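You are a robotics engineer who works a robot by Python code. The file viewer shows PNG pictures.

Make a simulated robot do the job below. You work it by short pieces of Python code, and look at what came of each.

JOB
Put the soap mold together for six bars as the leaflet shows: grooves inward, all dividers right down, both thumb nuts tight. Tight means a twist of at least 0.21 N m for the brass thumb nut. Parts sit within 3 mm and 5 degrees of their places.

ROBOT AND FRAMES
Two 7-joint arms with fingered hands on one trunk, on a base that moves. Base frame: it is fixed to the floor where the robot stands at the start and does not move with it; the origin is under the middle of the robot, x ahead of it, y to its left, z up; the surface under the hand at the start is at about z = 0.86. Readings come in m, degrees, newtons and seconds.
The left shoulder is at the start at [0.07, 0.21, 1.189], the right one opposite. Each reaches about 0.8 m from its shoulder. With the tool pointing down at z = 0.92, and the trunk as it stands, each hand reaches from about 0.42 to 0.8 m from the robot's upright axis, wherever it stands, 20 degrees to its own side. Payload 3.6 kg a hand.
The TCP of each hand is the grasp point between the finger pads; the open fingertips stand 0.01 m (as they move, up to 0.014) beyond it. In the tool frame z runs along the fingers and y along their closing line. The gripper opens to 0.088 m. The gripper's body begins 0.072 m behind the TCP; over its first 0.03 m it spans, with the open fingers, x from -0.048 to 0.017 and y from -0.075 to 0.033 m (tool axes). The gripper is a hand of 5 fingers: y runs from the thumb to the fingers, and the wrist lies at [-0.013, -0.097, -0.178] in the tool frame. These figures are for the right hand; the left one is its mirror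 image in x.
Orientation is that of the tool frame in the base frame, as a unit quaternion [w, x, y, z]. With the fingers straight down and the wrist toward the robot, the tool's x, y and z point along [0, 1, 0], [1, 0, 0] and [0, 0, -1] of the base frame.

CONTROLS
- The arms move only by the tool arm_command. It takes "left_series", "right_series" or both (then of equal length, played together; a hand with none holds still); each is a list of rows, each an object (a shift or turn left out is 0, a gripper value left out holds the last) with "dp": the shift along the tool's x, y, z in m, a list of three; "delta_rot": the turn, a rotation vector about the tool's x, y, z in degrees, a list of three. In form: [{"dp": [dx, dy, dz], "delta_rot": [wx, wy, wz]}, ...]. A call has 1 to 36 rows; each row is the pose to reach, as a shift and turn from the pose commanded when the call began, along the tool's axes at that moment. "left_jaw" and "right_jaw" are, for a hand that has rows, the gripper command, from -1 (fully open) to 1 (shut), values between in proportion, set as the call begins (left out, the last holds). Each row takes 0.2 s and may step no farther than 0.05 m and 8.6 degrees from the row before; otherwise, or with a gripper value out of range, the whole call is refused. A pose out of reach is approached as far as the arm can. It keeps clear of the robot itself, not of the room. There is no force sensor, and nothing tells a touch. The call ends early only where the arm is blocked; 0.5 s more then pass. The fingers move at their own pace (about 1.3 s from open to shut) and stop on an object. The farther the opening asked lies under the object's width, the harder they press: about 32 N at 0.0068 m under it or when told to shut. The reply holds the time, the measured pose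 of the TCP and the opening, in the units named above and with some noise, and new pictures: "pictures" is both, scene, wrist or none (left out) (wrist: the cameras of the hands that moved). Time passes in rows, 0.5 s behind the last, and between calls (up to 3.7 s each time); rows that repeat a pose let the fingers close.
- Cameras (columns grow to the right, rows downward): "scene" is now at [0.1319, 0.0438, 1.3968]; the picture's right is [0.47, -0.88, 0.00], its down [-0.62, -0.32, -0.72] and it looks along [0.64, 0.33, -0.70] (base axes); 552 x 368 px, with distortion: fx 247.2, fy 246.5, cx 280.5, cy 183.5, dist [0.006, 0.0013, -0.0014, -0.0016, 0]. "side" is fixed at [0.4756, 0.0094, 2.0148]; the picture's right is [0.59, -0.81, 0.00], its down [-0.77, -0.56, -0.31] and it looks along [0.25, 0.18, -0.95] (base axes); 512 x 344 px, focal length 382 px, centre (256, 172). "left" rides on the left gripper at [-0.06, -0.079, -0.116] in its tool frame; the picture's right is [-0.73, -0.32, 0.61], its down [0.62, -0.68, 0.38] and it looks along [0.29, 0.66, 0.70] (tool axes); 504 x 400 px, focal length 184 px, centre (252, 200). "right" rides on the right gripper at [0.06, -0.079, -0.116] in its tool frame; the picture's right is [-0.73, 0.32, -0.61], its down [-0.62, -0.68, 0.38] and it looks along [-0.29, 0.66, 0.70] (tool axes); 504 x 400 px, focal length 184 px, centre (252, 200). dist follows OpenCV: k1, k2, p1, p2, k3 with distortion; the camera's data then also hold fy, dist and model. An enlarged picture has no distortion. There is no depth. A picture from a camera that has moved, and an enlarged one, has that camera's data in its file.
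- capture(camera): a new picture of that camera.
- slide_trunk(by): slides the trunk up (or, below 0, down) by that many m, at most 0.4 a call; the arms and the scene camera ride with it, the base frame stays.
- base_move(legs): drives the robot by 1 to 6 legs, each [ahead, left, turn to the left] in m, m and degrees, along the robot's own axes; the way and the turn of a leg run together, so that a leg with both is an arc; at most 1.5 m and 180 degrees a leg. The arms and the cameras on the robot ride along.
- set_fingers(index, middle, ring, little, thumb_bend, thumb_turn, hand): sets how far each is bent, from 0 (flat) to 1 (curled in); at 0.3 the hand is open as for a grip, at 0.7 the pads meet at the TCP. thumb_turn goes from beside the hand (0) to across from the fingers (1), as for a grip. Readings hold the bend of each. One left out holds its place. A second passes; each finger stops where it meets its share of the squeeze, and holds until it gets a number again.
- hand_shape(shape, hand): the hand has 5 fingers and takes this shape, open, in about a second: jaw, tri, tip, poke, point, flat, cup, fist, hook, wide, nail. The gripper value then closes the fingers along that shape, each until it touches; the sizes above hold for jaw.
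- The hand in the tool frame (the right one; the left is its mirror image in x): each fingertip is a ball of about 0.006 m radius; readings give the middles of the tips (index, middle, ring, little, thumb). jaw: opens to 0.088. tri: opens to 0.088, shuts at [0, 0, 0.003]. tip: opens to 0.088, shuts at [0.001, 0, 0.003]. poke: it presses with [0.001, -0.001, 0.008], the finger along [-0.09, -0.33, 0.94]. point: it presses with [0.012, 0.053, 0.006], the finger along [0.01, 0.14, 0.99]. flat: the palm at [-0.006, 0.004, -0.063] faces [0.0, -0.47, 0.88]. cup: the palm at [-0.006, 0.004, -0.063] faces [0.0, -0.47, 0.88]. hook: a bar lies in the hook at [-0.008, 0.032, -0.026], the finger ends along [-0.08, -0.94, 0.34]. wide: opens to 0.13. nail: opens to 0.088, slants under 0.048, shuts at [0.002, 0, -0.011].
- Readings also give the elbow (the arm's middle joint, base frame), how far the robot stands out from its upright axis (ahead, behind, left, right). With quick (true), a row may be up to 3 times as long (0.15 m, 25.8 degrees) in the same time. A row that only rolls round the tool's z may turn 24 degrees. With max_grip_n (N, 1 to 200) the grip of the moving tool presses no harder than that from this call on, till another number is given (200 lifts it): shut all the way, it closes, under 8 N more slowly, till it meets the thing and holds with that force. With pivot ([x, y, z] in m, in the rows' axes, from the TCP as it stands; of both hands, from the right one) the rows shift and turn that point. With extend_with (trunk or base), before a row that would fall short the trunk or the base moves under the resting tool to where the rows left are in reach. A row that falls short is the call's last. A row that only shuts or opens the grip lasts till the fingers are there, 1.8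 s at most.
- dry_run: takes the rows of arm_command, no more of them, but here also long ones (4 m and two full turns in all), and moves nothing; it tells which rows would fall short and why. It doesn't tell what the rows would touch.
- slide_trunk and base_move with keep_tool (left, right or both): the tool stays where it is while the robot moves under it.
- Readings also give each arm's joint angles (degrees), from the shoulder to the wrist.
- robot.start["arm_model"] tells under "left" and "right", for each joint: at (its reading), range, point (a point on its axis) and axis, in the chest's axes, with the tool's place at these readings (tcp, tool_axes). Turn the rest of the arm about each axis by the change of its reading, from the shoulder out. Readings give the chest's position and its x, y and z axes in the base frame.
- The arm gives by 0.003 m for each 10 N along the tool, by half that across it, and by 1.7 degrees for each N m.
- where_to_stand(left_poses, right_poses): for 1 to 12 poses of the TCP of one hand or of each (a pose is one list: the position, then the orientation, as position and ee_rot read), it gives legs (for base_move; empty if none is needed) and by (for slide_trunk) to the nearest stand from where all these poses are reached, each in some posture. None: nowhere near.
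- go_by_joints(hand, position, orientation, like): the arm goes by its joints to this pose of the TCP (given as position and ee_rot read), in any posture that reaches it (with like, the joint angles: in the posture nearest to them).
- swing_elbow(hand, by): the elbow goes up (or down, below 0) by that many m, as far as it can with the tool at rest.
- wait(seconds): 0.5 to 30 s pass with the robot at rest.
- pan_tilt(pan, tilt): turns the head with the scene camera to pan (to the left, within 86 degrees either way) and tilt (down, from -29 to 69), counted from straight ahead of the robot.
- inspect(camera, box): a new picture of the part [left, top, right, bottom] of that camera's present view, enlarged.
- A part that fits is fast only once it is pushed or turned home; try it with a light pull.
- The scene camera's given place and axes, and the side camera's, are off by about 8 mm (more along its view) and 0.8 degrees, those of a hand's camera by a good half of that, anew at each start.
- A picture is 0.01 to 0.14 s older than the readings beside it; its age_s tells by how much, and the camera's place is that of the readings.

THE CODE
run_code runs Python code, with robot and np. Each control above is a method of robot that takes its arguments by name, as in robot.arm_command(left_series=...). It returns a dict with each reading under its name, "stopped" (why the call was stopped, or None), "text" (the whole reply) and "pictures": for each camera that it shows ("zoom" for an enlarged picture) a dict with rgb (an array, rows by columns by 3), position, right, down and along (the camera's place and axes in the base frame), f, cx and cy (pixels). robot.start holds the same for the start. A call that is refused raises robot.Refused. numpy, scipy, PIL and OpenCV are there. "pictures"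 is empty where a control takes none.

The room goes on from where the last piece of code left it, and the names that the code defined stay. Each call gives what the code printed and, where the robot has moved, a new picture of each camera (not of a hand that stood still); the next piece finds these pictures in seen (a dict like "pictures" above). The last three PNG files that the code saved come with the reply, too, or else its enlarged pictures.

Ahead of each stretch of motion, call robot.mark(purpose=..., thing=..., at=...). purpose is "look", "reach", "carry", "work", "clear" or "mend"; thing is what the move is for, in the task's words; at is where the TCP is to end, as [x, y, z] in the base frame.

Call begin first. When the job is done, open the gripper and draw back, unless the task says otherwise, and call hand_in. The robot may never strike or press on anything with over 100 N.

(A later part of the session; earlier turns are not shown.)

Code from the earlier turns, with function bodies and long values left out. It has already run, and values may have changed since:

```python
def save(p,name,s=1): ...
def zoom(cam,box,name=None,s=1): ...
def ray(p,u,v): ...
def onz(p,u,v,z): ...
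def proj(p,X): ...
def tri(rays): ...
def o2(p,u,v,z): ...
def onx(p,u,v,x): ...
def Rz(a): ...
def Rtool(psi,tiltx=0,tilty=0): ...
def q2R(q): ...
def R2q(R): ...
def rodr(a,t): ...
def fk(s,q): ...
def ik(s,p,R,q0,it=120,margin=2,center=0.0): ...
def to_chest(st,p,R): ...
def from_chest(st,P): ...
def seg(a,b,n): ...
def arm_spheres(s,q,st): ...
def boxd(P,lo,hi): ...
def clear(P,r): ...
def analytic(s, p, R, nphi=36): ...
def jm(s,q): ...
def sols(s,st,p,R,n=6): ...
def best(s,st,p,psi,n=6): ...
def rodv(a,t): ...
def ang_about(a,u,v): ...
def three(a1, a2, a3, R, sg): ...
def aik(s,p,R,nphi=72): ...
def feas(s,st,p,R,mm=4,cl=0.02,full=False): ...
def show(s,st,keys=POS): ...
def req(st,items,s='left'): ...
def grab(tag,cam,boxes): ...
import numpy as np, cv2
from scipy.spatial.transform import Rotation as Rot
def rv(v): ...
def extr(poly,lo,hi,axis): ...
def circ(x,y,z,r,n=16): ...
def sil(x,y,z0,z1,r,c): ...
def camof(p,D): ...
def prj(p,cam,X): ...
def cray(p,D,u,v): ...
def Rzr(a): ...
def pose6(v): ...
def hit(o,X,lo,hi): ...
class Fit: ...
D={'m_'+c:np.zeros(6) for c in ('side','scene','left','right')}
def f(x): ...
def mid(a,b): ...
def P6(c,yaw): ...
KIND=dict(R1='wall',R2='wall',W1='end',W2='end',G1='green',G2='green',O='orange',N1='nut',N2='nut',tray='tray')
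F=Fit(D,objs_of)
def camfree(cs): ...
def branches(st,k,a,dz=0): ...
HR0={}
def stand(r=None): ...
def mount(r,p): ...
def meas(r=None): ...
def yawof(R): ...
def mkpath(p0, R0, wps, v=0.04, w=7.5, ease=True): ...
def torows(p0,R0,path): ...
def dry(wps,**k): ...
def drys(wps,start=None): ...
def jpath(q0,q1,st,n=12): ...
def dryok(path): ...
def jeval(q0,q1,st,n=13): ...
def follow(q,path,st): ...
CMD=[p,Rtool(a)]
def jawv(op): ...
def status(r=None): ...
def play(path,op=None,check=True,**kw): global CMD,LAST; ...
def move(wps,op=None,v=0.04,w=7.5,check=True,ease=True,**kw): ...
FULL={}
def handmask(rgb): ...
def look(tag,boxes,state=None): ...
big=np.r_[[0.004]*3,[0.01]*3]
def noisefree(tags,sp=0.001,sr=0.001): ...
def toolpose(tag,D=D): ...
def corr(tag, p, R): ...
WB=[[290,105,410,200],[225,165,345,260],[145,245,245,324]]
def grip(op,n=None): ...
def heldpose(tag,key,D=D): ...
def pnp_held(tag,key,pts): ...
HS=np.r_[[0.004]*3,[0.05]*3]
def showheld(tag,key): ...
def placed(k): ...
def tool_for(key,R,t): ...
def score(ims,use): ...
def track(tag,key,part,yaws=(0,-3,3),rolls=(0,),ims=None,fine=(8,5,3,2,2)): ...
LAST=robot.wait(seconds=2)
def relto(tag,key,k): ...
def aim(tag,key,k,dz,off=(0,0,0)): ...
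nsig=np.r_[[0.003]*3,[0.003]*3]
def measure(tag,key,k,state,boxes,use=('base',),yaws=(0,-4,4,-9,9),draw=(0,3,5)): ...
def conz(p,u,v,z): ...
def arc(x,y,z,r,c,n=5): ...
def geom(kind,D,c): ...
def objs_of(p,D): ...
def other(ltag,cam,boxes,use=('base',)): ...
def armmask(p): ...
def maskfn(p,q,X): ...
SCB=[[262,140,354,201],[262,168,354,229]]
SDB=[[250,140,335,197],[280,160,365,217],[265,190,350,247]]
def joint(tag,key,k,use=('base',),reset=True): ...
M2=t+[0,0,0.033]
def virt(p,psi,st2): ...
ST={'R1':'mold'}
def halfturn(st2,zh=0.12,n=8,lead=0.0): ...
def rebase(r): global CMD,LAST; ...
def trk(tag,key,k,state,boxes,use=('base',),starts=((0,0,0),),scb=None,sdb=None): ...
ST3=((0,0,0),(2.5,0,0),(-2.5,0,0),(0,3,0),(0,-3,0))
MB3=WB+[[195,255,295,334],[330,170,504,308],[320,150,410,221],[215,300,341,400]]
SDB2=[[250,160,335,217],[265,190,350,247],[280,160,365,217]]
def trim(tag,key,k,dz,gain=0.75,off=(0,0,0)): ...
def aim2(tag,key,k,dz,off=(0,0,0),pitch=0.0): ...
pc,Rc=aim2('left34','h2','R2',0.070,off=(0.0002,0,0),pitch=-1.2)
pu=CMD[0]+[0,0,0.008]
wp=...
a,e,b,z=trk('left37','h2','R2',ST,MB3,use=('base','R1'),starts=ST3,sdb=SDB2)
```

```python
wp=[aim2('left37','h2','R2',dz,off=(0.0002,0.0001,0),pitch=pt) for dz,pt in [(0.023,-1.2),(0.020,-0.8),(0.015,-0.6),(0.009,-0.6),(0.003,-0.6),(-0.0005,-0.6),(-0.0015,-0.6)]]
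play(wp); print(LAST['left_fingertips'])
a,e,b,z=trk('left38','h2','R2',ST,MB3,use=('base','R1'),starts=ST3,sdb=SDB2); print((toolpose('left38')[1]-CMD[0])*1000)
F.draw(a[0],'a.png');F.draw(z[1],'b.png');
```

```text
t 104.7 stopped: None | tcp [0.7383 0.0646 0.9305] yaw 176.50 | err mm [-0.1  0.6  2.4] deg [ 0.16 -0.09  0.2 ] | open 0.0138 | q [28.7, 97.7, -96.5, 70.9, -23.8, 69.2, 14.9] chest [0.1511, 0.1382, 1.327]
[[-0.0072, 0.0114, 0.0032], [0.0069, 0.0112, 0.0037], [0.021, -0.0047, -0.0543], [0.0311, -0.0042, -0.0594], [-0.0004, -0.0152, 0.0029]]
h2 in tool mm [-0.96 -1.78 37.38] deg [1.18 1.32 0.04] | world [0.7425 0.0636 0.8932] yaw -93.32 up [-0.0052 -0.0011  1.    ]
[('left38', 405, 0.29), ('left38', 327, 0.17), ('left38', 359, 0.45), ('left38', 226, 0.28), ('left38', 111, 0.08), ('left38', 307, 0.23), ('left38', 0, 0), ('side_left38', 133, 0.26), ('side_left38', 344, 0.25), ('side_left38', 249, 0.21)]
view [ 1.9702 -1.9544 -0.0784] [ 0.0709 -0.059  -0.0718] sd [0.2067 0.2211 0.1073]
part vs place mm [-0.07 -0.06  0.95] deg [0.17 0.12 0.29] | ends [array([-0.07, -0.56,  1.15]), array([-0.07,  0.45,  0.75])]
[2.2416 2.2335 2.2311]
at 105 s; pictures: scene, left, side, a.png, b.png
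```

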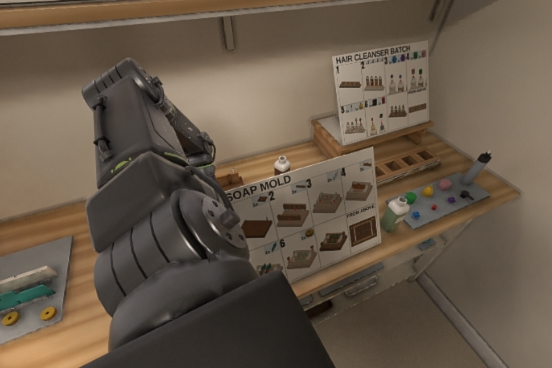

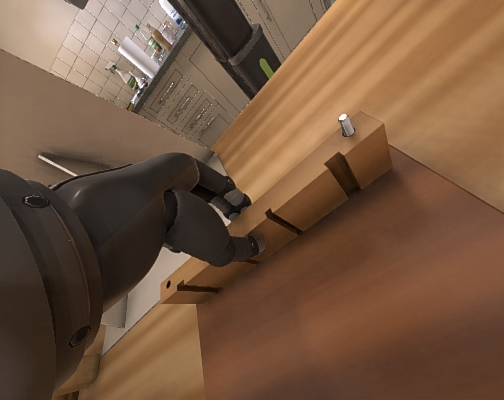

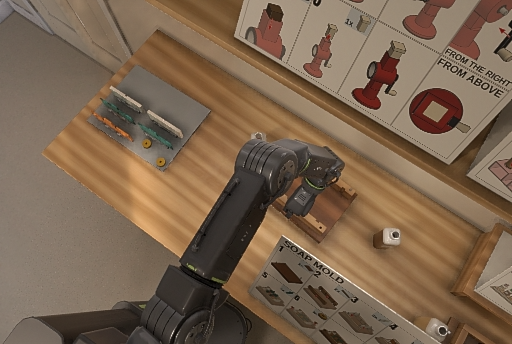

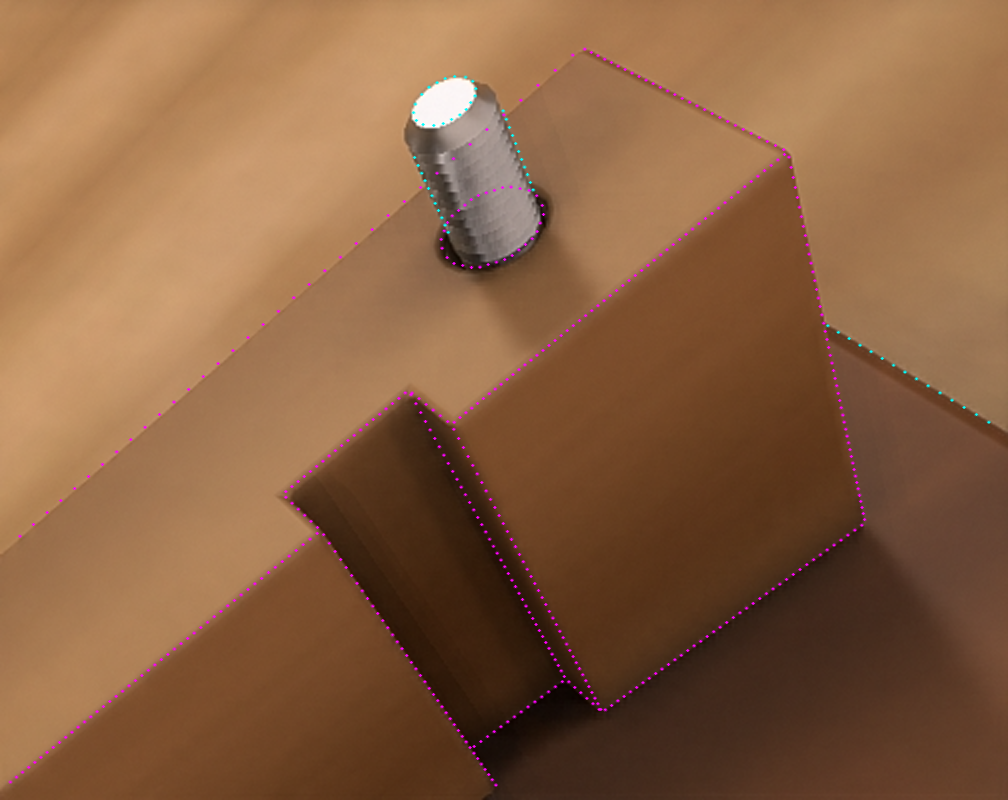

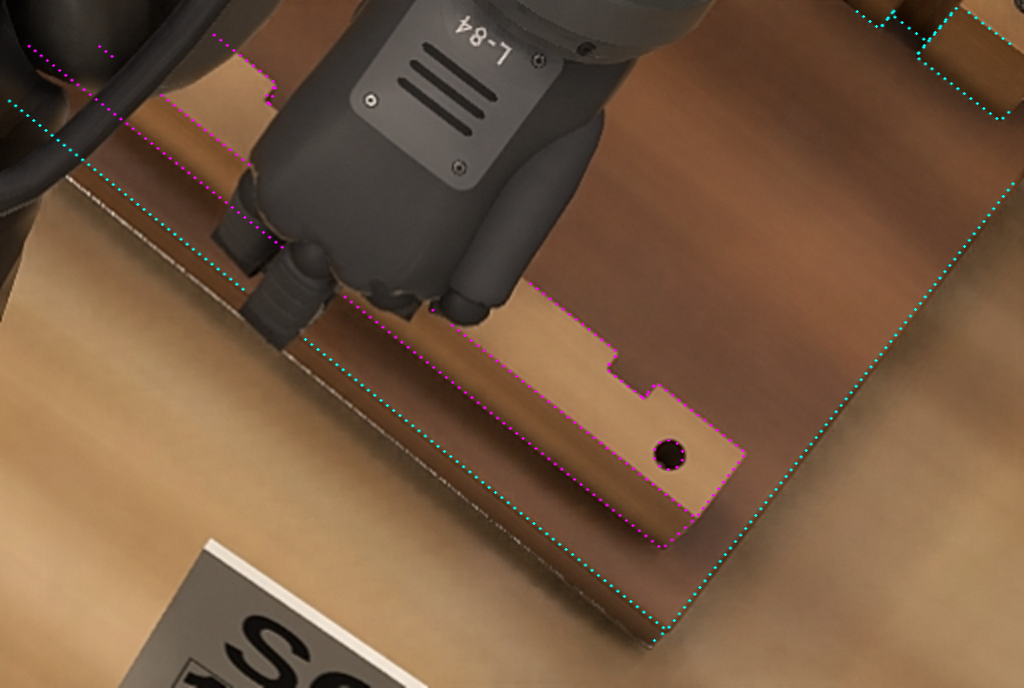

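```python
import inspect,time
np.set_printoptions(precision=4,suppress=True,linewidth=200)
for k,v in D.items():
    if not k.startswith('n_'): print(k,v)
print(KIND); print(ST); print({k:v.round(2).tolist() for k,v in HR0.items()})
print('WB',WB,'MB3',MB3,'SCB',SCB,'SDB',SDB,'SDB2',SDB2); print(nsig,big,HS,ST3)
print(CMD, stand()); print(LAST['text'])
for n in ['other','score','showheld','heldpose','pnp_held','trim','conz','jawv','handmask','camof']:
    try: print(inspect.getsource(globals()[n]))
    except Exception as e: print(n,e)
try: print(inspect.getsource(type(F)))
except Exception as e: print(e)
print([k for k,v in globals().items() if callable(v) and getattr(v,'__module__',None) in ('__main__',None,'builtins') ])
```

```text
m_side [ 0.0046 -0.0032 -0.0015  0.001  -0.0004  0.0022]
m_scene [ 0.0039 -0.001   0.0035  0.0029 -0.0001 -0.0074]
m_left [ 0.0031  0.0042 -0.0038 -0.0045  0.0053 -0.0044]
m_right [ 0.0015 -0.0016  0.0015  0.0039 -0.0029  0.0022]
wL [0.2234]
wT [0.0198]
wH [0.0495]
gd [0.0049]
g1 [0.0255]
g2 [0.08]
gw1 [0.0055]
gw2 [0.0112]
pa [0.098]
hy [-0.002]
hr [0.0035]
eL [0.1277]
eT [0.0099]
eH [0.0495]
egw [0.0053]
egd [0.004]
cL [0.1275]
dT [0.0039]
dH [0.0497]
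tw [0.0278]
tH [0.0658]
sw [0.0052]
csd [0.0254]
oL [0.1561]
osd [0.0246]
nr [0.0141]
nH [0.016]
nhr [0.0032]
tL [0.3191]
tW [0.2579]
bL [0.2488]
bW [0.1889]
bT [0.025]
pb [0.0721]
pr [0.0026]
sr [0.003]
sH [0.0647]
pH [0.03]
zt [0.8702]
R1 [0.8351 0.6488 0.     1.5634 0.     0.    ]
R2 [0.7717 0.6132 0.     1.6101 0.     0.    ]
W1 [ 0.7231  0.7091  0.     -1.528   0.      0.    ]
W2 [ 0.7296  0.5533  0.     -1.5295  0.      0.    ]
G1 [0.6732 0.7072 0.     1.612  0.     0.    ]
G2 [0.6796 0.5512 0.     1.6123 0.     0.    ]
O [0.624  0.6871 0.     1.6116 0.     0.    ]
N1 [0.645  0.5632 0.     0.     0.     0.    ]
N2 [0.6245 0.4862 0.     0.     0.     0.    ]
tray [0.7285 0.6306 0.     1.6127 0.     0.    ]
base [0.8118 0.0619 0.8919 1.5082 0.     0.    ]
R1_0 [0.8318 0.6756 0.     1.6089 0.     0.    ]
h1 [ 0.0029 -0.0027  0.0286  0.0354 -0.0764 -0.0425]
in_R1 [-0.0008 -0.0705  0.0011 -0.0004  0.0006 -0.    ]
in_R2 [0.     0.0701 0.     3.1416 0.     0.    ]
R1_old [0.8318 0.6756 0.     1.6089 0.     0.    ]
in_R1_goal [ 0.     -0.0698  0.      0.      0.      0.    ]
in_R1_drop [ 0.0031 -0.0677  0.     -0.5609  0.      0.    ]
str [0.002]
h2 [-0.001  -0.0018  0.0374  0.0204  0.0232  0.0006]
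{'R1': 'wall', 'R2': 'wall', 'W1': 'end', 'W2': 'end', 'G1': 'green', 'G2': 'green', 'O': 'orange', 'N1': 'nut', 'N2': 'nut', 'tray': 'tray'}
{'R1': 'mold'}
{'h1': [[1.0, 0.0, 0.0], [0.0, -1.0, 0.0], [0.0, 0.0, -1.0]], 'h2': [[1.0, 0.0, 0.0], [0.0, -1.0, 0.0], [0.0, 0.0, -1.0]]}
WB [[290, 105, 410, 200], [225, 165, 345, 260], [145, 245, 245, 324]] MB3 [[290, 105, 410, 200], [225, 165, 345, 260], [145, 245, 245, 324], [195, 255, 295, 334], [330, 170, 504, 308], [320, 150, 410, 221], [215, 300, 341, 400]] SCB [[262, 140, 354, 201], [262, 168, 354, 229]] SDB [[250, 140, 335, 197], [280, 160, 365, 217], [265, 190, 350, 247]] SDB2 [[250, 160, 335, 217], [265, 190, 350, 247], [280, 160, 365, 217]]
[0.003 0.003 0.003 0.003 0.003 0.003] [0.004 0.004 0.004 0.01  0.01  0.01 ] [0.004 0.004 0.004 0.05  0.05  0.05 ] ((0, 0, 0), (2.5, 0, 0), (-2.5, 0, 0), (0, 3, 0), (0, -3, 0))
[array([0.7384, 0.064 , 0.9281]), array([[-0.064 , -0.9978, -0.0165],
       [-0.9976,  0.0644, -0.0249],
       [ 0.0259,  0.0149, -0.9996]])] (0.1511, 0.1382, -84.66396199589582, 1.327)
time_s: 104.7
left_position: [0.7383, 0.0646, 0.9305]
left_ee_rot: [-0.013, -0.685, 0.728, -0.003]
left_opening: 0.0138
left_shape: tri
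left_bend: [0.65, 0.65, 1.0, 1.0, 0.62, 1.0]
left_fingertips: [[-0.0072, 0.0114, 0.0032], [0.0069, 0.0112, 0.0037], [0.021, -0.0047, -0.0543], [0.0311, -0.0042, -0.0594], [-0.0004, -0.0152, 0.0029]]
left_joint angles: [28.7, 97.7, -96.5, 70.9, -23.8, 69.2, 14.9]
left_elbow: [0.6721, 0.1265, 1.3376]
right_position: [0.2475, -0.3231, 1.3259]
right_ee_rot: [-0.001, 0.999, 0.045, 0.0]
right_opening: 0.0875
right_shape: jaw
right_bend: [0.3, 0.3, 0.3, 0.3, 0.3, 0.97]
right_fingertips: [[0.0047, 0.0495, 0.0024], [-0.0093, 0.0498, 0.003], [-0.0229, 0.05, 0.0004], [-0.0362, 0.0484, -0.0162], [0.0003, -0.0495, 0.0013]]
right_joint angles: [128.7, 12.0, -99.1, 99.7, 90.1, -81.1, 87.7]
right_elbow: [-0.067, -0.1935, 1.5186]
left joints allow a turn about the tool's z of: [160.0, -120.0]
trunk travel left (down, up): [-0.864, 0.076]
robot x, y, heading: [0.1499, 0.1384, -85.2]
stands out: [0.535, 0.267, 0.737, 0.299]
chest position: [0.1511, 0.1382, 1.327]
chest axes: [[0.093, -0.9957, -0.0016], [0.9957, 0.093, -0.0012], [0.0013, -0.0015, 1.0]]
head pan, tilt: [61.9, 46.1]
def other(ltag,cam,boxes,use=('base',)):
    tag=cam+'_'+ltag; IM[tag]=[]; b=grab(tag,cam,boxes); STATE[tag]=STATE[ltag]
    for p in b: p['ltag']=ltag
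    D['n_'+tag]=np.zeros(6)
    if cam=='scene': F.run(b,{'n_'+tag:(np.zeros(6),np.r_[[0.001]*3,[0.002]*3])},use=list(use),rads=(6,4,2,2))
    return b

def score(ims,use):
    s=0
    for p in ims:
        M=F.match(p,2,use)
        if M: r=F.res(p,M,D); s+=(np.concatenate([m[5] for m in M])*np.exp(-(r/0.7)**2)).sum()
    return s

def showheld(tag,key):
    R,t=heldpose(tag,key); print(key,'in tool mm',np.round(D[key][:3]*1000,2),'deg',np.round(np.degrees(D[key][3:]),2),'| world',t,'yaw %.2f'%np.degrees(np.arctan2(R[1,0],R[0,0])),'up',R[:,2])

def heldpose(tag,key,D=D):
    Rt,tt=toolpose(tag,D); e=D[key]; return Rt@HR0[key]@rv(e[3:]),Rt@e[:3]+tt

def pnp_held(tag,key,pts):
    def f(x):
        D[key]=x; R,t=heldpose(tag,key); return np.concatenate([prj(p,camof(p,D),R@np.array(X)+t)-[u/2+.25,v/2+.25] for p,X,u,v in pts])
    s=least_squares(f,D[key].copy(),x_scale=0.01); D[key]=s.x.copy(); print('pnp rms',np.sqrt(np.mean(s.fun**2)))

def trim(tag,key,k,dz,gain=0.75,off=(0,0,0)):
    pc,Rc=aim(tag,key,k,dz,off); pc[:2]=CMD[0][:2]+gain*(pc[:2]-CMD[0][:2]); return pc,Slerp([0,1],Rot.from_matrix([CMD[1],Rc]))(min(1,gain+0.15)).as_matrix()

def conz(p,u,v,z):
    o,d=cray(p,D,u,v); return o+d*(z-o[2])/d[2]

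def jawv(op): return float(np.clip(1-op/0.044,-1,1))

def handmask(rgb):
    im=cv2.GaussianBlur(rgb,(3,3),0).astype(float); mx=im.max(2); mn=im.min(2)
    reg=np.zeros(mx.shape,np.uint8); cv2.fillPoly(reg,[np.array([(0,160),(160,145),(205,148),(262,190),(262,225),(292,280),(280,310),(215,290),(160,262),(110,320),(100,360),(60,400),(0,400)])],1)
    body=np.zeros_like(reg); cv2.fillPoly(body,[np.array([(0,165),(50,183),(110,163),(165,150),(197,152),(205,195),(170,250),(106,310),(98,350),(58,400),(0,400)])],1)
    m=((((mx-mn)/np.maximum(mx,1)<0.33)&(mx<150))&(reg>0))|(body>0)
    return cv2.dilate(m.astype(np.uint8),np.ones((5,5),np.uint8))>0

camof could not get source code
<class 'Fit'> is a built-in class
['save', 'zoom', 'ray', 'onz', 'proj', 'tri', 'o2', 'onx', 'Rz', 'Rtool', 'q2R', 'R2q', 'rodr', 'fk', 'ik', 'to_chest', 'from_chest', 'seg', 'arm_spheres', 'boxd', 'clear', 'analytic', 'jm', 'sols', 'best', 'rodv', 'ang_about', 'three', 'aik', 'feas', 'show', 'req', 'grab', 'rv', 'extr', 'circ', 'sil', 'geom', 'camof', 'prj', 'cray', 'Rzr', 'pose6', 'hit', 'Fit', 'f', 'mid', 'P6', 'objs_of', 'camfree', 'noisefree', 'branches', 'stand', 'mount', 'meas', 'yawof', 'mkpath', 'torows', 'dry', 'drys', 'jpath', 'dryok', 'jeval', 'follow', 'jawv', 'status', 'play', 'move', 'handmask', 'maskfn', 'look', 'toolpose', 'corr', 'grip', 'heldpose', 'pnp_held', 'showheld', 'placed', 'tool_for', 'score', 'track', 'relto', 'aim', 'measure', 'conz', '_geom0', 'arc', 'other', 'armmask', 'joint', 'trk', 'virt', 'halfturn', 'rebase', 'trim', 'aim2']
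at 105 s; pictures: none, as the robot has not moved
```

```python
st=stand()
D['in_W1']=np.array([0.0797,0,0,np.pi/2,0,0]); D['in_W2']=np.array([-0.0803,0,0,-np.pi/2,0,0])
D['in_O']=np.array([-0.0003,0,0,0,0,0]); D['in_G1']=np.array([0.0252,0,0,np.pi/2,0,0]); D['in_G2']=np.array([-0.0258,0,0,np.pi/2,0,0])
D['in_N1']=np.array([0.098,0.0721,0.0495,0,0,0]); D['in_N2']=np.array([-0.098,-0.0721,0.0495,0,0,0])
for k in ['W1','W2','O','G1','G2','N1','N2']: print(k,placed(k)[1])
up=(CMD[0]+[0,0,0.09],Rtool(176.5))
for S2 in [(0.16,0.50,-80,1.327),(0.16,0.55,-80,1.327),(0.17,0.50,-75,1.327),(0.17,0.46,-80,1.327),(0.18,0.5,-84.7,1.327),(0.12,0.52,-84.7,1.327),(0.12,0.58,-84.7,1.327)]:
    for S3 in [(0.157,0.324,-73,1.327)]:
        ch=[up,virt([0.7296,0.5533,1.02],-177.6,S2),virt([0.7296,0.5533,0.905],-177.6,S2),virt([0.7296,0.5533,1.05],-177.6,S2),
            virt([0.80,0.0,1.05],-135,S3),virt([0.807,-0.018,1.02],-93.6,S3),virt([0.807,-0.018,0.926],-93.6,S3),virt([0.807,-0.018,1.05],-93.6,S3),
            virt([0.72,0.35,1.06],-40,S3),virt([0.723,0.709,1.0],2.4,S3),virt([0.723,0.709,0.905],2.4,S3)]
        print(S2,S3,dryok(ch))
p=robot.capture(camera='side')['pictures']['side']; save(p,'side.png',2)
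```

```text
W1 [0.8168 0.1414 0.8919]
W2 [ 0.8068 -0.0183  0.8919]
O [0.8118 0.0616 0.8919]
G1 [0.8134 0.087  0.8919]
G2 [0.8102 0.0361 0.8919]
N1 [0.746  0.1642 0.9414]
N2 [ 0.8776 -0.0405  0.9414]
(0.16, 0.5, -80, 1.327) (0.157, 0.324, -73, 1.327) row 10, 11 (row 10: joint 2, 7 at its end (1 is at the shoulder); short by 0.241 m and 28.0 degrees; another posture of the arm reaches the last pose; with extend_with the robot looks for a place from which the rows are in reach)
(0.16, 0.55, -80, 1.327) (0.157, 0.324, -73, 1.327) row 10, 11 (row 10: joint 2, 7 at its end (1 is at the shoulder); short by 0.24 m and 28.0 degrees; another posture of the arm reaches the last pose; with extend_with the robot looks for a place from which the rows are in reach)
(0.17, 0.5, -75, 1.327) (0.157, 0.324, -73, 1.327) row 10, 11 (row 10: joint 2, 7 at its end (1 is at the shoulder); short by 0.24 m and 28.0 degrees; another posture of the arm reaches the last pose; with extend_with the robot looks for a place from which the rows are in reach)
(0.17, 0.46, -80, 1.327) (0.157, 0.324, -73, 1.327) row 10, 11 (row 10: joint 2, 7 at its end (1 is at the shoulder); short by 0.239 m and 28.0 degrees; another posture of the arm reaches the last pose; with extend_with the robot looks for a place from which the rows are in reach)
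(0.18, 0.5, -84.7, 1.327) (0.157, 0.324, -73, 1.327) row 10, 11 (row 10: joint 2, 7 at its end (1 is at the shoulder); short by 0.229 m and 26.0 degrees; another posture of the arm reaches the last pose; with extend_with the robot looks for a place from which the rows are in reach)
(0.12, 0.52, -84.7, 1.327) (0.157, 0.324, -73, 1.327) row 10, 11 (row 10: joint 2, 7 at its end (1 is at the shoulder); short by 0.239 m and 28.0 degrees; another posture of the arm reaches the last pose; with extend_with the robot looks for a place from which the rows are in reach)
(0.12, 0.58, -84.7, 1.327) (0.157, 0.324, -73, 1.327) row 10, 11 (row 10: joint 2, 7 at its end (1 is at the shoulder); short by 0.241 m and 28.0 degrees; another posture of the arm reaches the last pose; with extend_with the robot looks for a place from which the rows are in reach)
at 105 s; pictures: scene, side, side.png
```

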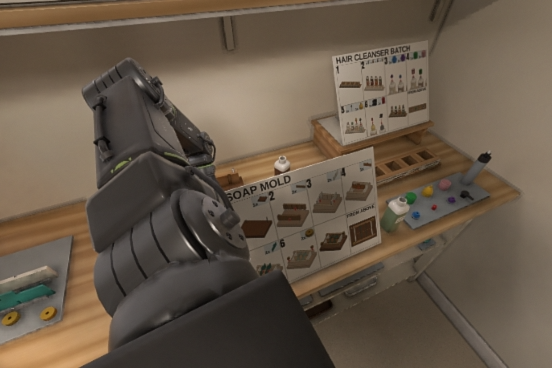

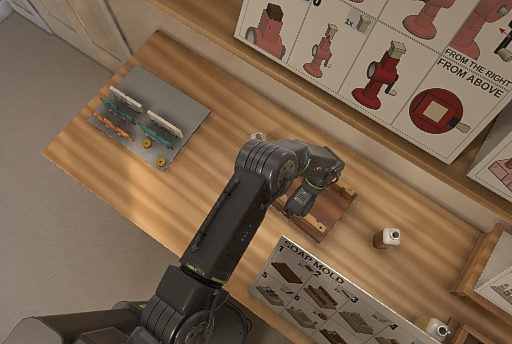

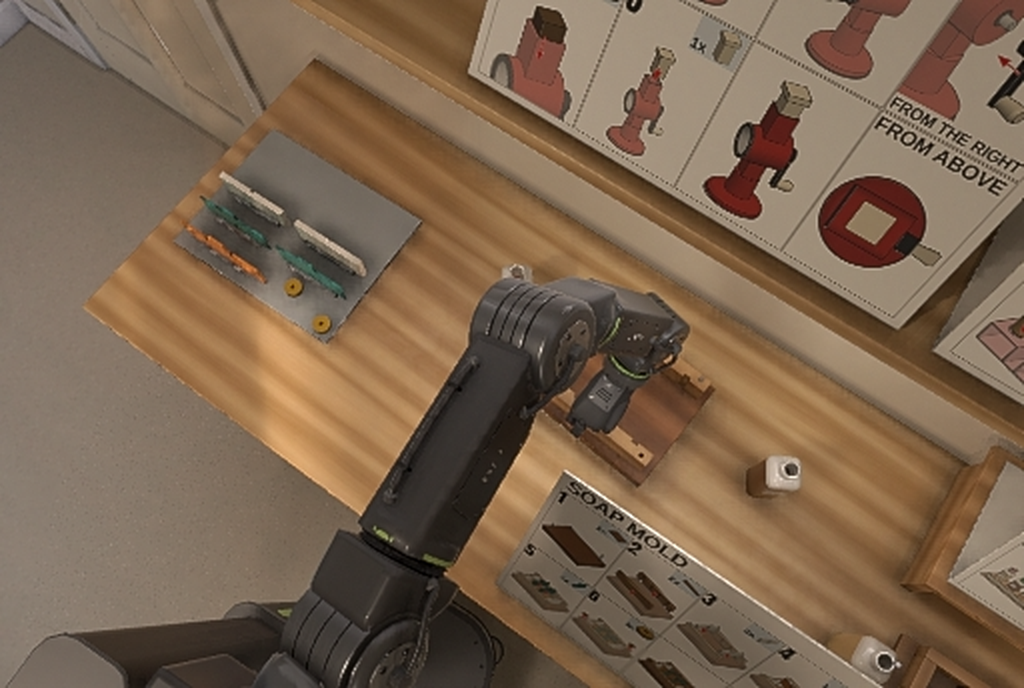

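```python
S2=(0.16,0.52,-80,1.327)
def sh(s): return s if len(s)<60 else s[:110]
for S3 in [(0.157,0.324,-73,1.327),(0.16,0.36,-73,1.327),(0.16,0.36,-65,1.327),(0.16,0.40,-70,1.327),(0.16,0.33,-60,1.327)]:
  for via in [([0.76,0.25,1.06],-20),([0.78,0.2,1.06],0),([0.72,0.3,1.06],-10),([0.70,0.35,1.06],-25)]:
        ch=[up,virt([0.7296,0.5533,0.905],-177.6,S2),
            virt([0.807,-0.018,1.02],-93.6,S3),virt([0.807,-0.018,0.926],-93.6,S3),virt([0.807,-0.018,1.05],-93.6,S3),
            virt(via[0],via[1],S3),virt([0.723,0.709,1.0],2.4,S3),virt([0.723,0.709,0.905],2.4,S3),virt([0.723,0.709,1.0],2.4,S3),virt(via[0],via[1],S3),virt([0.817,0.141,1.02],-93.6,S3),virt([0.817,0.141,0.926],-93.6,S3)]
        print(S3,via,sh(dryok(ch)))
```

```text
(0.157, 0.324, -73, 1.327) ([0.76, 0.25, 1.06], -20) row 7, 8, 9, 10 (row 7: joint 2, 7 at its end (1 is at the shoulder); short by 0.137 m and 6.0 degrees; anothe
(0.157, 0.324, -73, 1.327) ([0.78, 0.2, 1.06], 0) row 6, 7, 8, 9, 10 (row 6: joint 7 at its end (1 is at the shoulder); short by 0.181 m and 77.0 degrees; anoth
(0.157, 0.324, -73, 1.327) ([0.72, 0.3, 1.06], -10) row 7, 8, 9, 10 (row 7: joint 2, 7 at its end (1 is at the shoulder); short by 0.132 m and 4.0 degrees; anothe
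(0.157, 0.324, -73, 1.327) ([0.7, 0.35, 1.06], -25) row 7, 8, 9, 10 (row 7: joint 2, 7 at its end (1 is at the shoulder); short by 0.185 m and 13.0 degrees; anoth
(0.16, 0.36, -73, 1.327) ([0.76, 0.25, 1.06], -20) row 6, 7, 10, 11 (row 6: joint 6, 7 at its end (1 is at the shoulder); short by 0.171 m and 46.0 degrees; anot
(0.16, 0.36, -73, 1.327) ([0.78, 0.2, 1.06], 0) row 6, 7, 8, 10, 11 (row 6: joint 6, 7 at its end (1 is at the shoulder); short by 0.152 m and 65.0 degrees; a
(0.16, 0.36, -73, 1.327) ([0.72, 0.3, 1.06], -10) row 6, 7, 10, 11 (row 6: joint 7 at its end (1 is at the shoulder); short by 0.275 m and 70.0 degrees; another
(0.16, 0.36, -73, 1.327) ([0.7, 0.35, 1.06], -25) row 6, 7, 8, 9, 10 (row 6: joint 7 at its end (1 is at the shoulder); short by 0.307 m and 54.0 degrees; anoth
(0.16, 0.36, -65, 1.327) ([0.76, 0.25, 1.06], -20) row 6, 7, 8, 10, 11 (row 6: joint 6, 7 at its end (1 is at the shoulder); short by 0.17 m and 46.0 degrees; an
(0.16, 0.36, -65, 1.327) ([0.78, 0.2, 1.06], 0) row 6, 7, 8, 9, 10, 11 (row 6: joint 6, 7 at its end (1 is at the shoulder); short by 0.15 m and 64.0 degrees;
(0.16, 0.36, -65, 1.327) ([0.72, 0.3, 1.06], -10) row 6, 7, 8, 10, 11 (row 6: joint 6, 7 at its end (1 is at the shoulder); short by 0.227 m and 58.0 degrees; a
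(0.16, 0.36, -65, 1.327) ([0.7, 0.35, 1.06], -25) row 6, 7, 10, 11 (row 6: joint 6, 7 at its end (1 is at the shoulder); short by 0.248 m and 45.0 degrees; anot
(0.16, 0.4, -70, 1.327) ([0.76, 0.25, 1.06], -20) row 6, 7, 8, 10, 11 (row 6: joint 6, 7 at its end (1 is at the shoulder); short by 0.171 m and 47.0 degrees; a
(0.16, 0.4, -70, 1.327) ([0.78, 0.2, 1.06], 0) row 6, 7, 8, 9, 10, 11 (row 6: joint 6, 7 at its end (1 is at the shoulder); short by 0.149 m and 64.0 degrees
(0.16, 0.4, -70, 1.327) ([0.72, 0.3, 1.06], -10) row 6, 7, 8, 10, 11 (row 6: joint 6, 7 at its end (1 is at the shoulder); short by 0.227 m and 58.0 degrees; a
(0.16, 0.4, -70, 1.327) ([0.7, 0.35, 1.06], -25) row 6, 7, 10, 11 (row 6: joint 6, 7 at its end (1 is at the shoulder); short by 0.251 m and 45.0 degrees; anot
(0.16, 0.33, -60, 1.327) ([0.76, 0.25, 1.06], -20) row 6, 7, 10, 11 (row 6: joint 6, 7 at its end (1 is at the shoulder); short by 0.167 m and 46.0 degrees; anot
(0.16, 0.33, -60, 1.327) ([0.78, 0.2, 1.06], 0) row 6, 7, 8, 10, 11 (row 6: joint 6, 7 at its end (1 is at the shoulder); short by 0.149 m and 64.0 degrees; a
(0.16, 0.33, -60, 1.327) ([0.72, 0.3, 1.06], -10) row 6, 7, 10, 11 (row 6: joint 6, 7 at its end (1 is at the shoulder); short by 0.225 m and 57.0 degrees; anot
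(0.16, 0.33, -60, 1.327) ([0.7, 0.35, 1.06], -25) row 6, 7, 10, 11 (row 6: joint 6, 7 at its end (1 is at the shoulder); short by 0.238 m and 43.0 degrees; anot
at 105 s; pictures: scene, side
```

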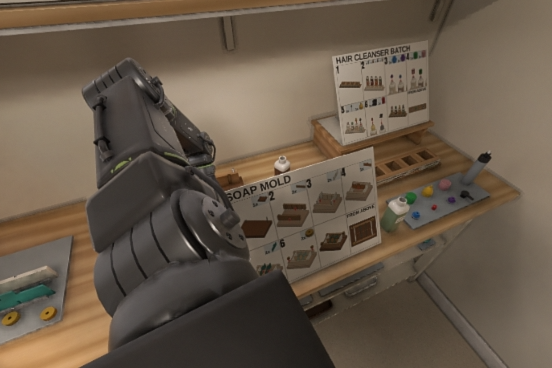

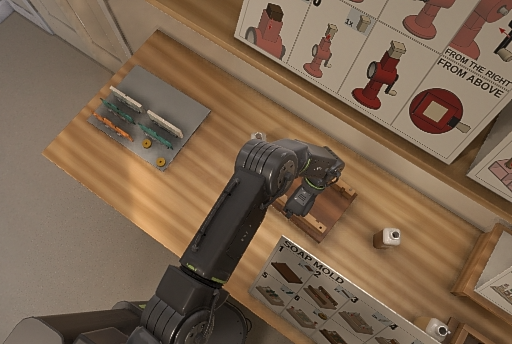

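```python
def br(stn,p,psi,mm=3):
    S=feas('left',stn,np.array(p,float),Rtool(psi),mm=mm,full=True); out=[]
    for sgn in (-1,1):
        T=[x for x in S if np.sign(x[0][5])==sgn]
        if T:
            Q=np.array([x[0] for x in T])
            out.append('%s m%d n%d q7[%d,%d] q1[%d,%d]'%(np.round(T[0][0]).astype(int),T[0][1],len(T),Q[:,6].min(),Q[:,6].max(),Q[:,0].min(),Q[:,0].max()))
    return ' | '.join(out)
for S3 in [(0.157,0.324,-73,1.327),(0.16,0.40,-73,1.327),(0.14,0.36,-55,1.327)]:
    print(S3)
    for nm,p,psi in [('W2place',[0.807,-0.018,0.926],-93.6),('W2hov',[0.807,-0.018,1.02],-93.6),('W1place',[0.817,0.141,0.926],-93.6),('mid-70',[0.78,0.3,1.06],-70),('mid-45',[0.76,0.4,1.06],-45),('mid-20',[0.74,0.55,1.04],-20),('W1hov',[0.723,0.709,1.0],2.4),('W1',[0.723,0.709,0.905],2.4),('O',[0.624,0.687,0.925],2.4),('Oplace',[0.812,0.062,0.945],-3.6),('G1',[0.673,0.707,0.92],2.4),('G2',[0.68,0.551,0.92],2.4)]:
        print('  %8s'%nm,br(S3,p,psi))
```

```text
(0.157, 0.324, -73, 1.327)
   W2place [ 46  66 -68  55 121 -38 -56] m43 n35 q7[-118,-51] q1[22,85] | [ 62  67 -97  55 -39  32 115] m48 n38 q7[61,128] q1[22,85]
     W2hov [ 74  76 -96  69 122 -39 -46] m41 n30 q7[-118,-38] q1[-62,106] | [ 74  76 -96  69 -58  39 134] m37 n32 q7[61,141] q1[-62,106]
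   W1place [-28  71   8  72 116 -43 -65] m37 n25 q7[-142,-59] q1[-62,94] | [  0  88 -45  72 -22  30  93] m50 n26 q7[37,120] q1[-62,94]
    mid-70 [ 147   47  105  108  -93  -57 -150] m22 n43 q7[-149,-31] q1[-61,164] | [147  47 105 108  87  57  30] m22 n46 q7[30,148] q1[-61,164]
    mid-45 [ 149   51   90  115  -79  -62 -150] m18 n27 q7[-152,-18] q1[-61,162] | [149  51  90 115 101  62  30] m18 n28 q7[27,161] q1[-61,162]
    mid-20 [  -2  117 -124  106  -76  -60 -143] m20 n22 q7[-146,-17] q1[-59,161] | [  -2  117 -124  106  104   60   37] m20 n22 q7[33,162] q1[-59,161]
     W1hov [-51   8 104  81  64 -67 -26] m14 n12 q7[-115,-21] q1[-60,148] | [ -51    8  104   81 -116   67  154] m14 n12 q7[64,158] q1[-60,148]
        W1 [-44  10 101  68  62 -57 -38] m22 n34 q7[-125,-30] q1[-62,166] | [ -44   10  101   68 -118   57  142] m22 n34 q7[54,149] q1[-62,166]
         O [-39  -8 108  90  61 -65 -37] m14 n16 q7[-141,-27] q1[-60,119] | [ -39   -8  108   90 -119   65  143] m14 n16 q7[38,152] q1[-60,119]
    Oplace [  81   76 -119   90   43  -59  111] m22 n22 q7[-92,117] q1[2,99] | [  81   76 -119   90 -137   59  -69] m22 n22 q7[-165,119] q1[2,99]
        G1 [-45   0 102  79  64 -60 -36] m21 n23 q7[-133,-29] q1[-60,148] | [ -45    0  102   79 -116   60  144] m21 n23 q7[46,150] q1[-60,148]
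        G2 [   8   98 -129  110  -42  -62 -152] m17 n21 q7[-155,15] q1[-62,159] | [   8   98 -129  110  138   62   28] m17 n15 q7[-164,168] q1[-62,159]
(0.16, 0.4, -73, 1.327)
   W2place [ 61  49 -84  31 131 -42 -63] m28 n52 q7[-97,-58] q1[44,76] | [  67   49 -103   31  -31   39  112] m28 n48 q7[82,121] q1[44,76]
     W2hov [ 77  61 -98  52 125 -42 -47] m39 n35 q7[-102,-40] q1[41,98] | [  82   61 -106   52  -49   40  131] m40 n36 q7[77,139] q1[41,98]
   W1place [ 13  75 -36  66 120 -38 -60] m43 n27 q7[-132,-54] q1[0,90] | [ 57  79 -96  66 -31  30 106] m50 n30 q7[47,125] q1[0,90]
    mid-70 [ 48 122 -89 110 127 -16 -36] m25 n46 q7[-147,-16] q1[-58,161] | [142  40 117 110  93  50  33] m28 n48 q7[32,163] q1[-58,161]
    mid-45 [ 141   43  104  122  -69  -58 -149] m22 n37 q7[-168,168] q1[-61,164] | [141  43 104 122 111  58  31] m22 n35 q7[-167,38] q1[-60,164]
    mid-20 [ -15  123 -105  119  -66  -56 -150] m22 n25 q7[-166,168] q1[-62,164] | [ -15  123 -105  119  114   56   30] m23 n23 q7[-11,41] q1[-54,164]
     W1hov [-50   2  97  99  57 -66 -11] m14 n16 q7[-156,-4] q1[-60,151] | [ -10  101 -130   99  123   67   53] m14 n12 q7[23,166] q1[-54,151]
        W1 [-42   2  92  87  54 -55 -20] m23 n19 q7[-132,-5] q1[-62,164] | [114  94 113  87 131  61  48] m19 n16 q7[47,167] q1[-52,164]
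         O [-28 -14 110 107  50 -70 -31] m8 n12 q7[-146,-9] q1[-60,95] | [ -28  -14  110  107 -130   70  149] m8 n11 q7[33,168] q1[-56,95]
    Oplace [  85   61 -124   77   52  -57  110] m22 n31 q7[-12,114] q1[23,95] | [  85   61 -124   77 -128   57  -70] m22 n29 q7[-164,168] q1[23,94]
        G1 [-38  -7 100  97  53 -63 -25] m16 n15 q7[-138,-9] q1[-59,156] | [ -38   -7  100   97 -127   63  155] m16 n14 q7[41,167] q1[-56,156]
        G2 [ 136   77  107  120  -30  -65 -157] m14 n24 q7[-165,32] q1[-60,155] | [  12  104 -119  120  149   58   10] m14 n24 q7[-166,167] q1[-60,155]
(0.14, 0.36, -55, 1.327)
   W2place 
     W2hov 
   W1place [ 59  55 -84  50 127 -43 -68] m36 n31 q7[-120,-61] q1[33,84] | [ 67  55 -99  50 -41  40 108] m41 n34 q7[59,118] q1[33,84]
    mid-70 [ 15 104 -45 103 117 -23 -27] m41 n39 q7[-139,-17] q1[-54,140] | [ -8 113 -33 103 -30  15 128] m34 n41 q7[40,162] q1[-54,140]
    mid-45 [ 52 116 -85 116  76 -21  24] m27 n48 q7[-166,128] q1[-62,162] | [  26  119  -70  116 -113    8 -139] m27 n33 q7[-167,47] q1[-35,162]
    mid-20 [ 137   45  109  116  -63  -54 -144] m27 n43 q7[-165,163] q1[-59,166] | [142  46 108 116 116  50  33] m27 n40 q7[-165,50] q1[-59,166]
     W1hov [ -29  115  -90  100  -63  -49 -135] m32 n41 q7[-168,162] q1[-62,160] | [-29 115 -90 100 117  49  45] m32 n35 q7[-148,168] q1[-62,160]
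        W1 [ 142   80  106   88  -56  -45 -144] m28 n52 q7[-166,166] q1[-62,162] | [   2  100 -107   88  122   39   31] m40 n45 q7[-152,167] q1[-55,162]
         O [-42  -2  79 109  50 -60 -15] m20 n27 q7[-165,144] q1[-60,163] | [   1  104 -113  109  129   56   17] m25 n28 q7[-58,167] q1[-52,163]
    Oplace [  81   38 -118   62   56  -55  100] m25 n51 q7[8,105] q1[36,91] | [  81   38 -118   62 -124   55  -80] m25 n37 q7[-168,-74] q1[36,91]
        G1 [ 135   78  105   99  -52  -56 -147] m24 n38 q7[-165,164] q1[-61,152] | [   6  103 -115   99  124   46   24] m32 n35 q7[-38,167] q1[-60,152]
        G2 [  41  109 -117  119  -15  -42  148] m23 n48 q7[-167,166] q1[-62,125] | [ -43    9   54  119 -154   60 -159] m9 n34 q7[-168,165] q1[-62,166]
at 105 s; pictures: none, as the robot has not moved
```

```python
t0=time.time()
def okc(ch):
    s=dryok(ch); return ('short' not in s and 'refused' not in s), s
print(dryok([up]))
S2=(0.16,0.52,-80,1.327)
res=[]
for S3 in [(0.16,0.33,-73,1.327),(0.16,0.37,-73,1.327),(0.16,0.40,-78,1.327),(0.16,0.36,-65,1.327),(0.17,0.33,-60,1.327)]:
  line=''
  for vp in [(0.74,0.40,1.06),(0.80,0.45,1.08),(0.70,0.50,1.04),(0.76,0.6,1.04)]:
    for vy in (-120,-93,-70,-45):
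        ch=[up,virt([0.7296,0.5533,0.905],-177.6,S2),
            virt([0.807,-0.018,1.04],-93.6,S3),virt([0.807,-0.018,0.926],-93.6,S3),virt([0.807,-0.018,1.05],-93.6,S3),
            virt(vp,vy,S3),virt([0.723,0.709,0.98],2.4,S3),virt([0.723,0.709,0.905],2.4,S3),virt([0.723,0.709,0.98],2.4,S3),virt(vp,vy,S3),virt([0.817,0.141,1.04],-93.6,S3),virt([0.817,0.141,0.926],-93.6,S3)]
        o,s=okc(ch); line+=(' OK' if o else ' '+s[4:6].strip(', (').rjust(2))
    line+=' |'
  print(S3,line)
print(time.time()-t0)
```

```text
every row is in reach
(0.16, 0.33, -73, 1.327)   7  7  8  8 |  7  7  7  8 |  7  7  7  8 |  6  7  7  7 |
(0.16, 0.37, -73, 1.327)   8  8  8  7 |  8  8  8  8 |  8  8  8  6 |  6  8  8  8 |
(0.16, 0.4, -78, 1.327)   7  7  7  7 |  7  7  7  7 |  7  7  7  6 |  7  7  7  7 |
(0.16, 0.36, -65, 1.327)  12  7 12 OK |  7 10  7 OK | 12  7 12 12 | 12 12  7  7 |
(0.17, 0.33, -60, 1.327)  OK OK OK OK | OK OK OK OK | OK OK OK OK | OK OK OK OK |
69.16089200973511
at 105 s; pictures: scene, side
```

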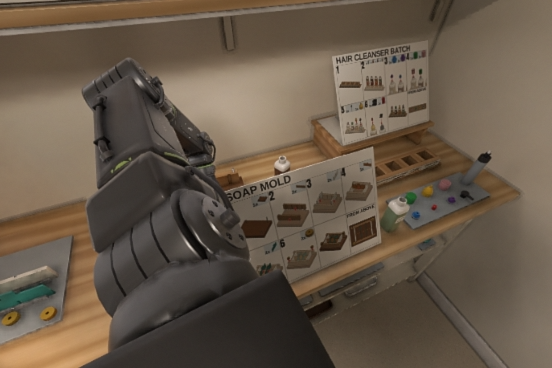

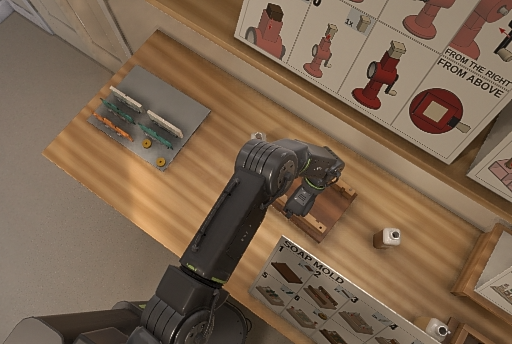

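```python
t0=time.time()
def tag_(o,s): return (' OK' if o else ' '+s[4:6].strip(', (').rjust(2))
for S3 in [(0.15,0.30,-60,1.327),(0.15,0.33,-62,1.327),(0.145,0.27,-58,1.327),(0.15,0.28,-62,1.327),(0.15,0.30,-64,1.327),(0.14,0.29,-55,1.327)]:
  line=''
  for vp,vy in [((0.74,0.40,1.06),-60),((0.74,0.35,1.06),-45)]:
        h=[up,virt([0.7296,0.5533,0.905],-177.6,S2),virt([0.807,-0.018,1.04],-93.6,S3),virt([0.807,-0.018,0.926],-93.6,S3)]
        ch=h+[virt([0.807,-0.018,1.05],-93.6,S3),virt(vp,vy,S3),virt([0.723,0.709,0.98],2.4,S3),virt([0.723,0.709,0.905],2.4,S3),virt([0.723,0.709,0.98],2.4,S3),virt(vp,vy,S3),virt([0.817,0.141,1.04],-93.6,S3),virt([0.817,0.141,0.926],-93.6,S3)]
        line+=tag_(*okc(ch))
        ch=h[:3]+[virt(vp,vy,S3),virt([0.624,0.687,0.99],2.4,S3),virt([0.624,0.687,0.92],2.4,S3),virt([0.624,0.687,0.99],2.4,S3),virt([0.72,0.35,1.08],-15,S3),virt([0.812,0.062,1.04],-3.6,S3),virt([0.812,0.062,0.945],-3.6,S3),virt([0.812,0.062,1.04],-3.6,S3),virt([0.72,0.35,1.06],-15,S3),virt([0.68,0.551,0.98],2.4,S3),virt([0.68,0.551,0.92],2.4,S3)]
        line+=tag_(*okc(ch))
        line+=' |'
  print(S3,line)
print(time.time()-t0)
```

```text
(0.15, 0.3, -60, 1.327)  OK  6 | OK  5 |
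(0.15, 0.33, -62, 1.327)  OK  5 |  6  4 |
(0.145, 0.27, -58, 1.327)  OK  9 | OK  9 |
(0.15, 0.28, -62, 1.327)  OK  6 | OK  5 |
(0.15, 0.3, -64, 1.327)  OK  6 | OK  5 |
(0.14, 0.29, -55, 1.327)  OK  5 | OK  8 |
17.55345106124878
at 105 s; pictures: scene, side
```

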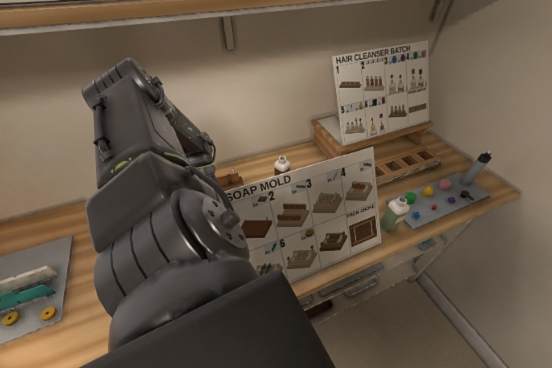

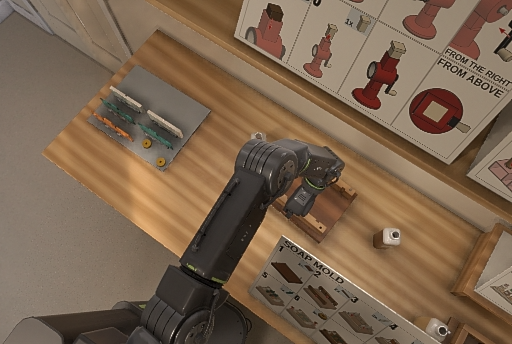

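```python
top=CMD[0]+[0,0,0.08]
S2=(0.15,0.51,-76,1.327); S3=(0.15,0.30,-60,1.327)
ch=[(top,Rtool(176.5)),virt([0.7296,0.5533,0.97],-177.6,S2),virt([0.7296,0.5533,0.905],-177.6,S2),virt([0.7296,0.5533,1.04],-177.6,S2),virt([0.807,-0.018,1.04],-93.6,S3),virt([0.807,-0.018,0.926],-93.6,S3)]
o,s=okc(ch); print(s)
if o:
    robot.mark(purpose='clear',thing='near long wall',at=top.tolist())
    p0,R0=CMD
    play([(p0+[0,0,0.0015],R0),(p0+[0,0,0.002],R0)],op=0.028,check=False)
    move([(top,Rtool(176.5))],v=0.03)
    ST={'R1':'mold','R2':'mold'}
    a=look('left39',[[0,0,504,400]],ST); save(FULL['left39'],'l.png',2)
```

```text
every row is in reach
t 105.7 stopped: None | tcp [0.7391 0.0642 0.9296] yaw 176.50 | err mm [ 0.7  0.2 -0.5] deg [ 0.16 -0.09  0.2 ] | open 0.0245 | q [28.7, 97.8, -96.4, 71.1, -24.0, 69.0, 15.0] chest [0.1529, 0.1378, 1.3295]
t 107.1 stopped: None | tcp [0.7404 0.0649 1.0094] yaw 177.00 | err mm [2.  0.9 1.3] deg [0.08 0.08 0.5 ] | open 0.0271 | q [28.5, 109.9, -88.4, 81.3, -29.3, 73.6, 22.5] chest [0.1527, 0.1379, 1.3295]
at 107 s; pictures: scene, left, side, l.png
```

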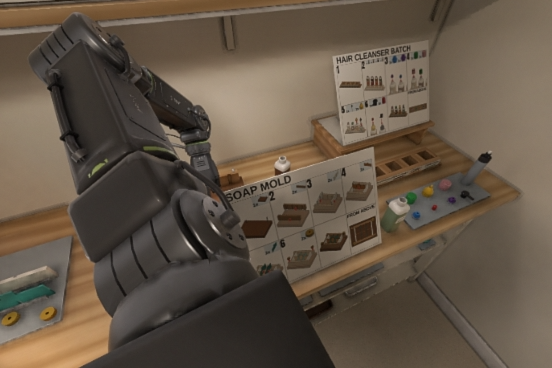

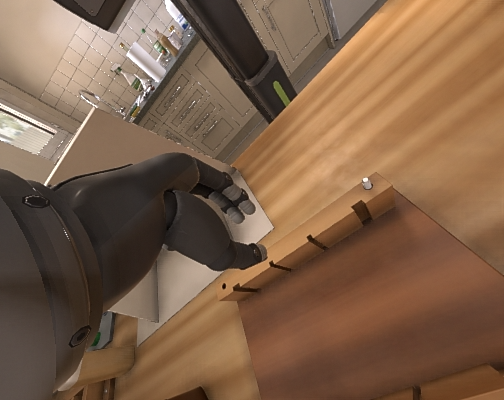

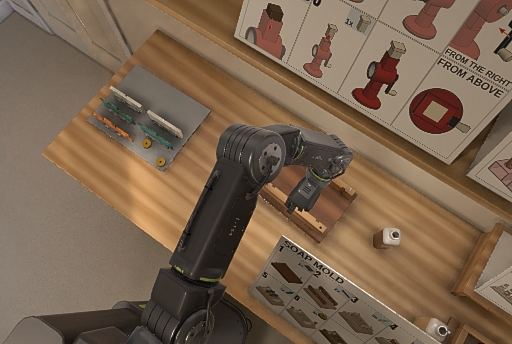

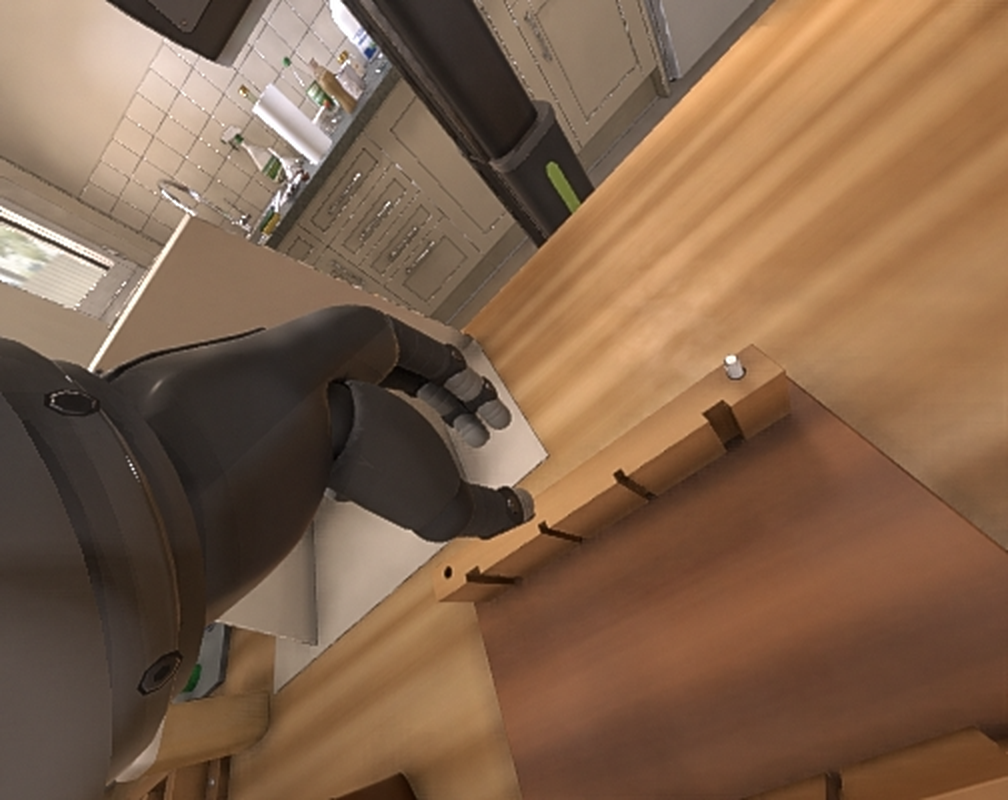

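```python
a=grab('left39','left',[[320,160,420,240],[255,205,355,285],[205,245,305,325],[380,330,504,400]])
def leg_to(S):
    s0=np.mean([stand()[:3],LAST['robot x, y, heading']],0) if 'robot x, y, heading' in LAST else np.array(stand()[:3])
    dh=S[2]-s0[2]; m=np.radians(s0[2]+dh/2); d=np.array(S[:2])-s0[:2]; k=1 if abs(dh)<0.1 else np.radians(dh/2)/np.sin(np.radians(dh/2))
    return [float(k*(d@[np.cos(m),np.sin(m)])),float(k*(d@[-np.sin(m),np.cos(m)])),float(dh)]
lg=leg_to(S2); print(lg)
robot.mark(purpose='reach',thing='white end wall',at=[0.7296,0.5533,0.906])
rebase(robot.base_move(legs=[lg])); st=stand(); print(LAST['stopped'])
a=look('left40',[],ST); save(FULL['left40'],'l.png',2)
```

```text
[-0.3672992062326658, 0.06037880776152459, 8.92912874659865]
t 110.3 stopped: None | tcp [0.7417 0.5267 1.0083] yaw -173.92 | err mm [ 1.8 -0.   2.6] deg [0.08 0.08 0.32] | open 0.0271 | q [28.5, 109.9, -88.4, 81.4, -29.3, 73.6, 22.5] chest [0.1499, 0.5055, 1.3271]
stand [  0.15    0.505 -75.404   1.327]
None
at 110 s; pictures: scene, right, left, side, l.png
```

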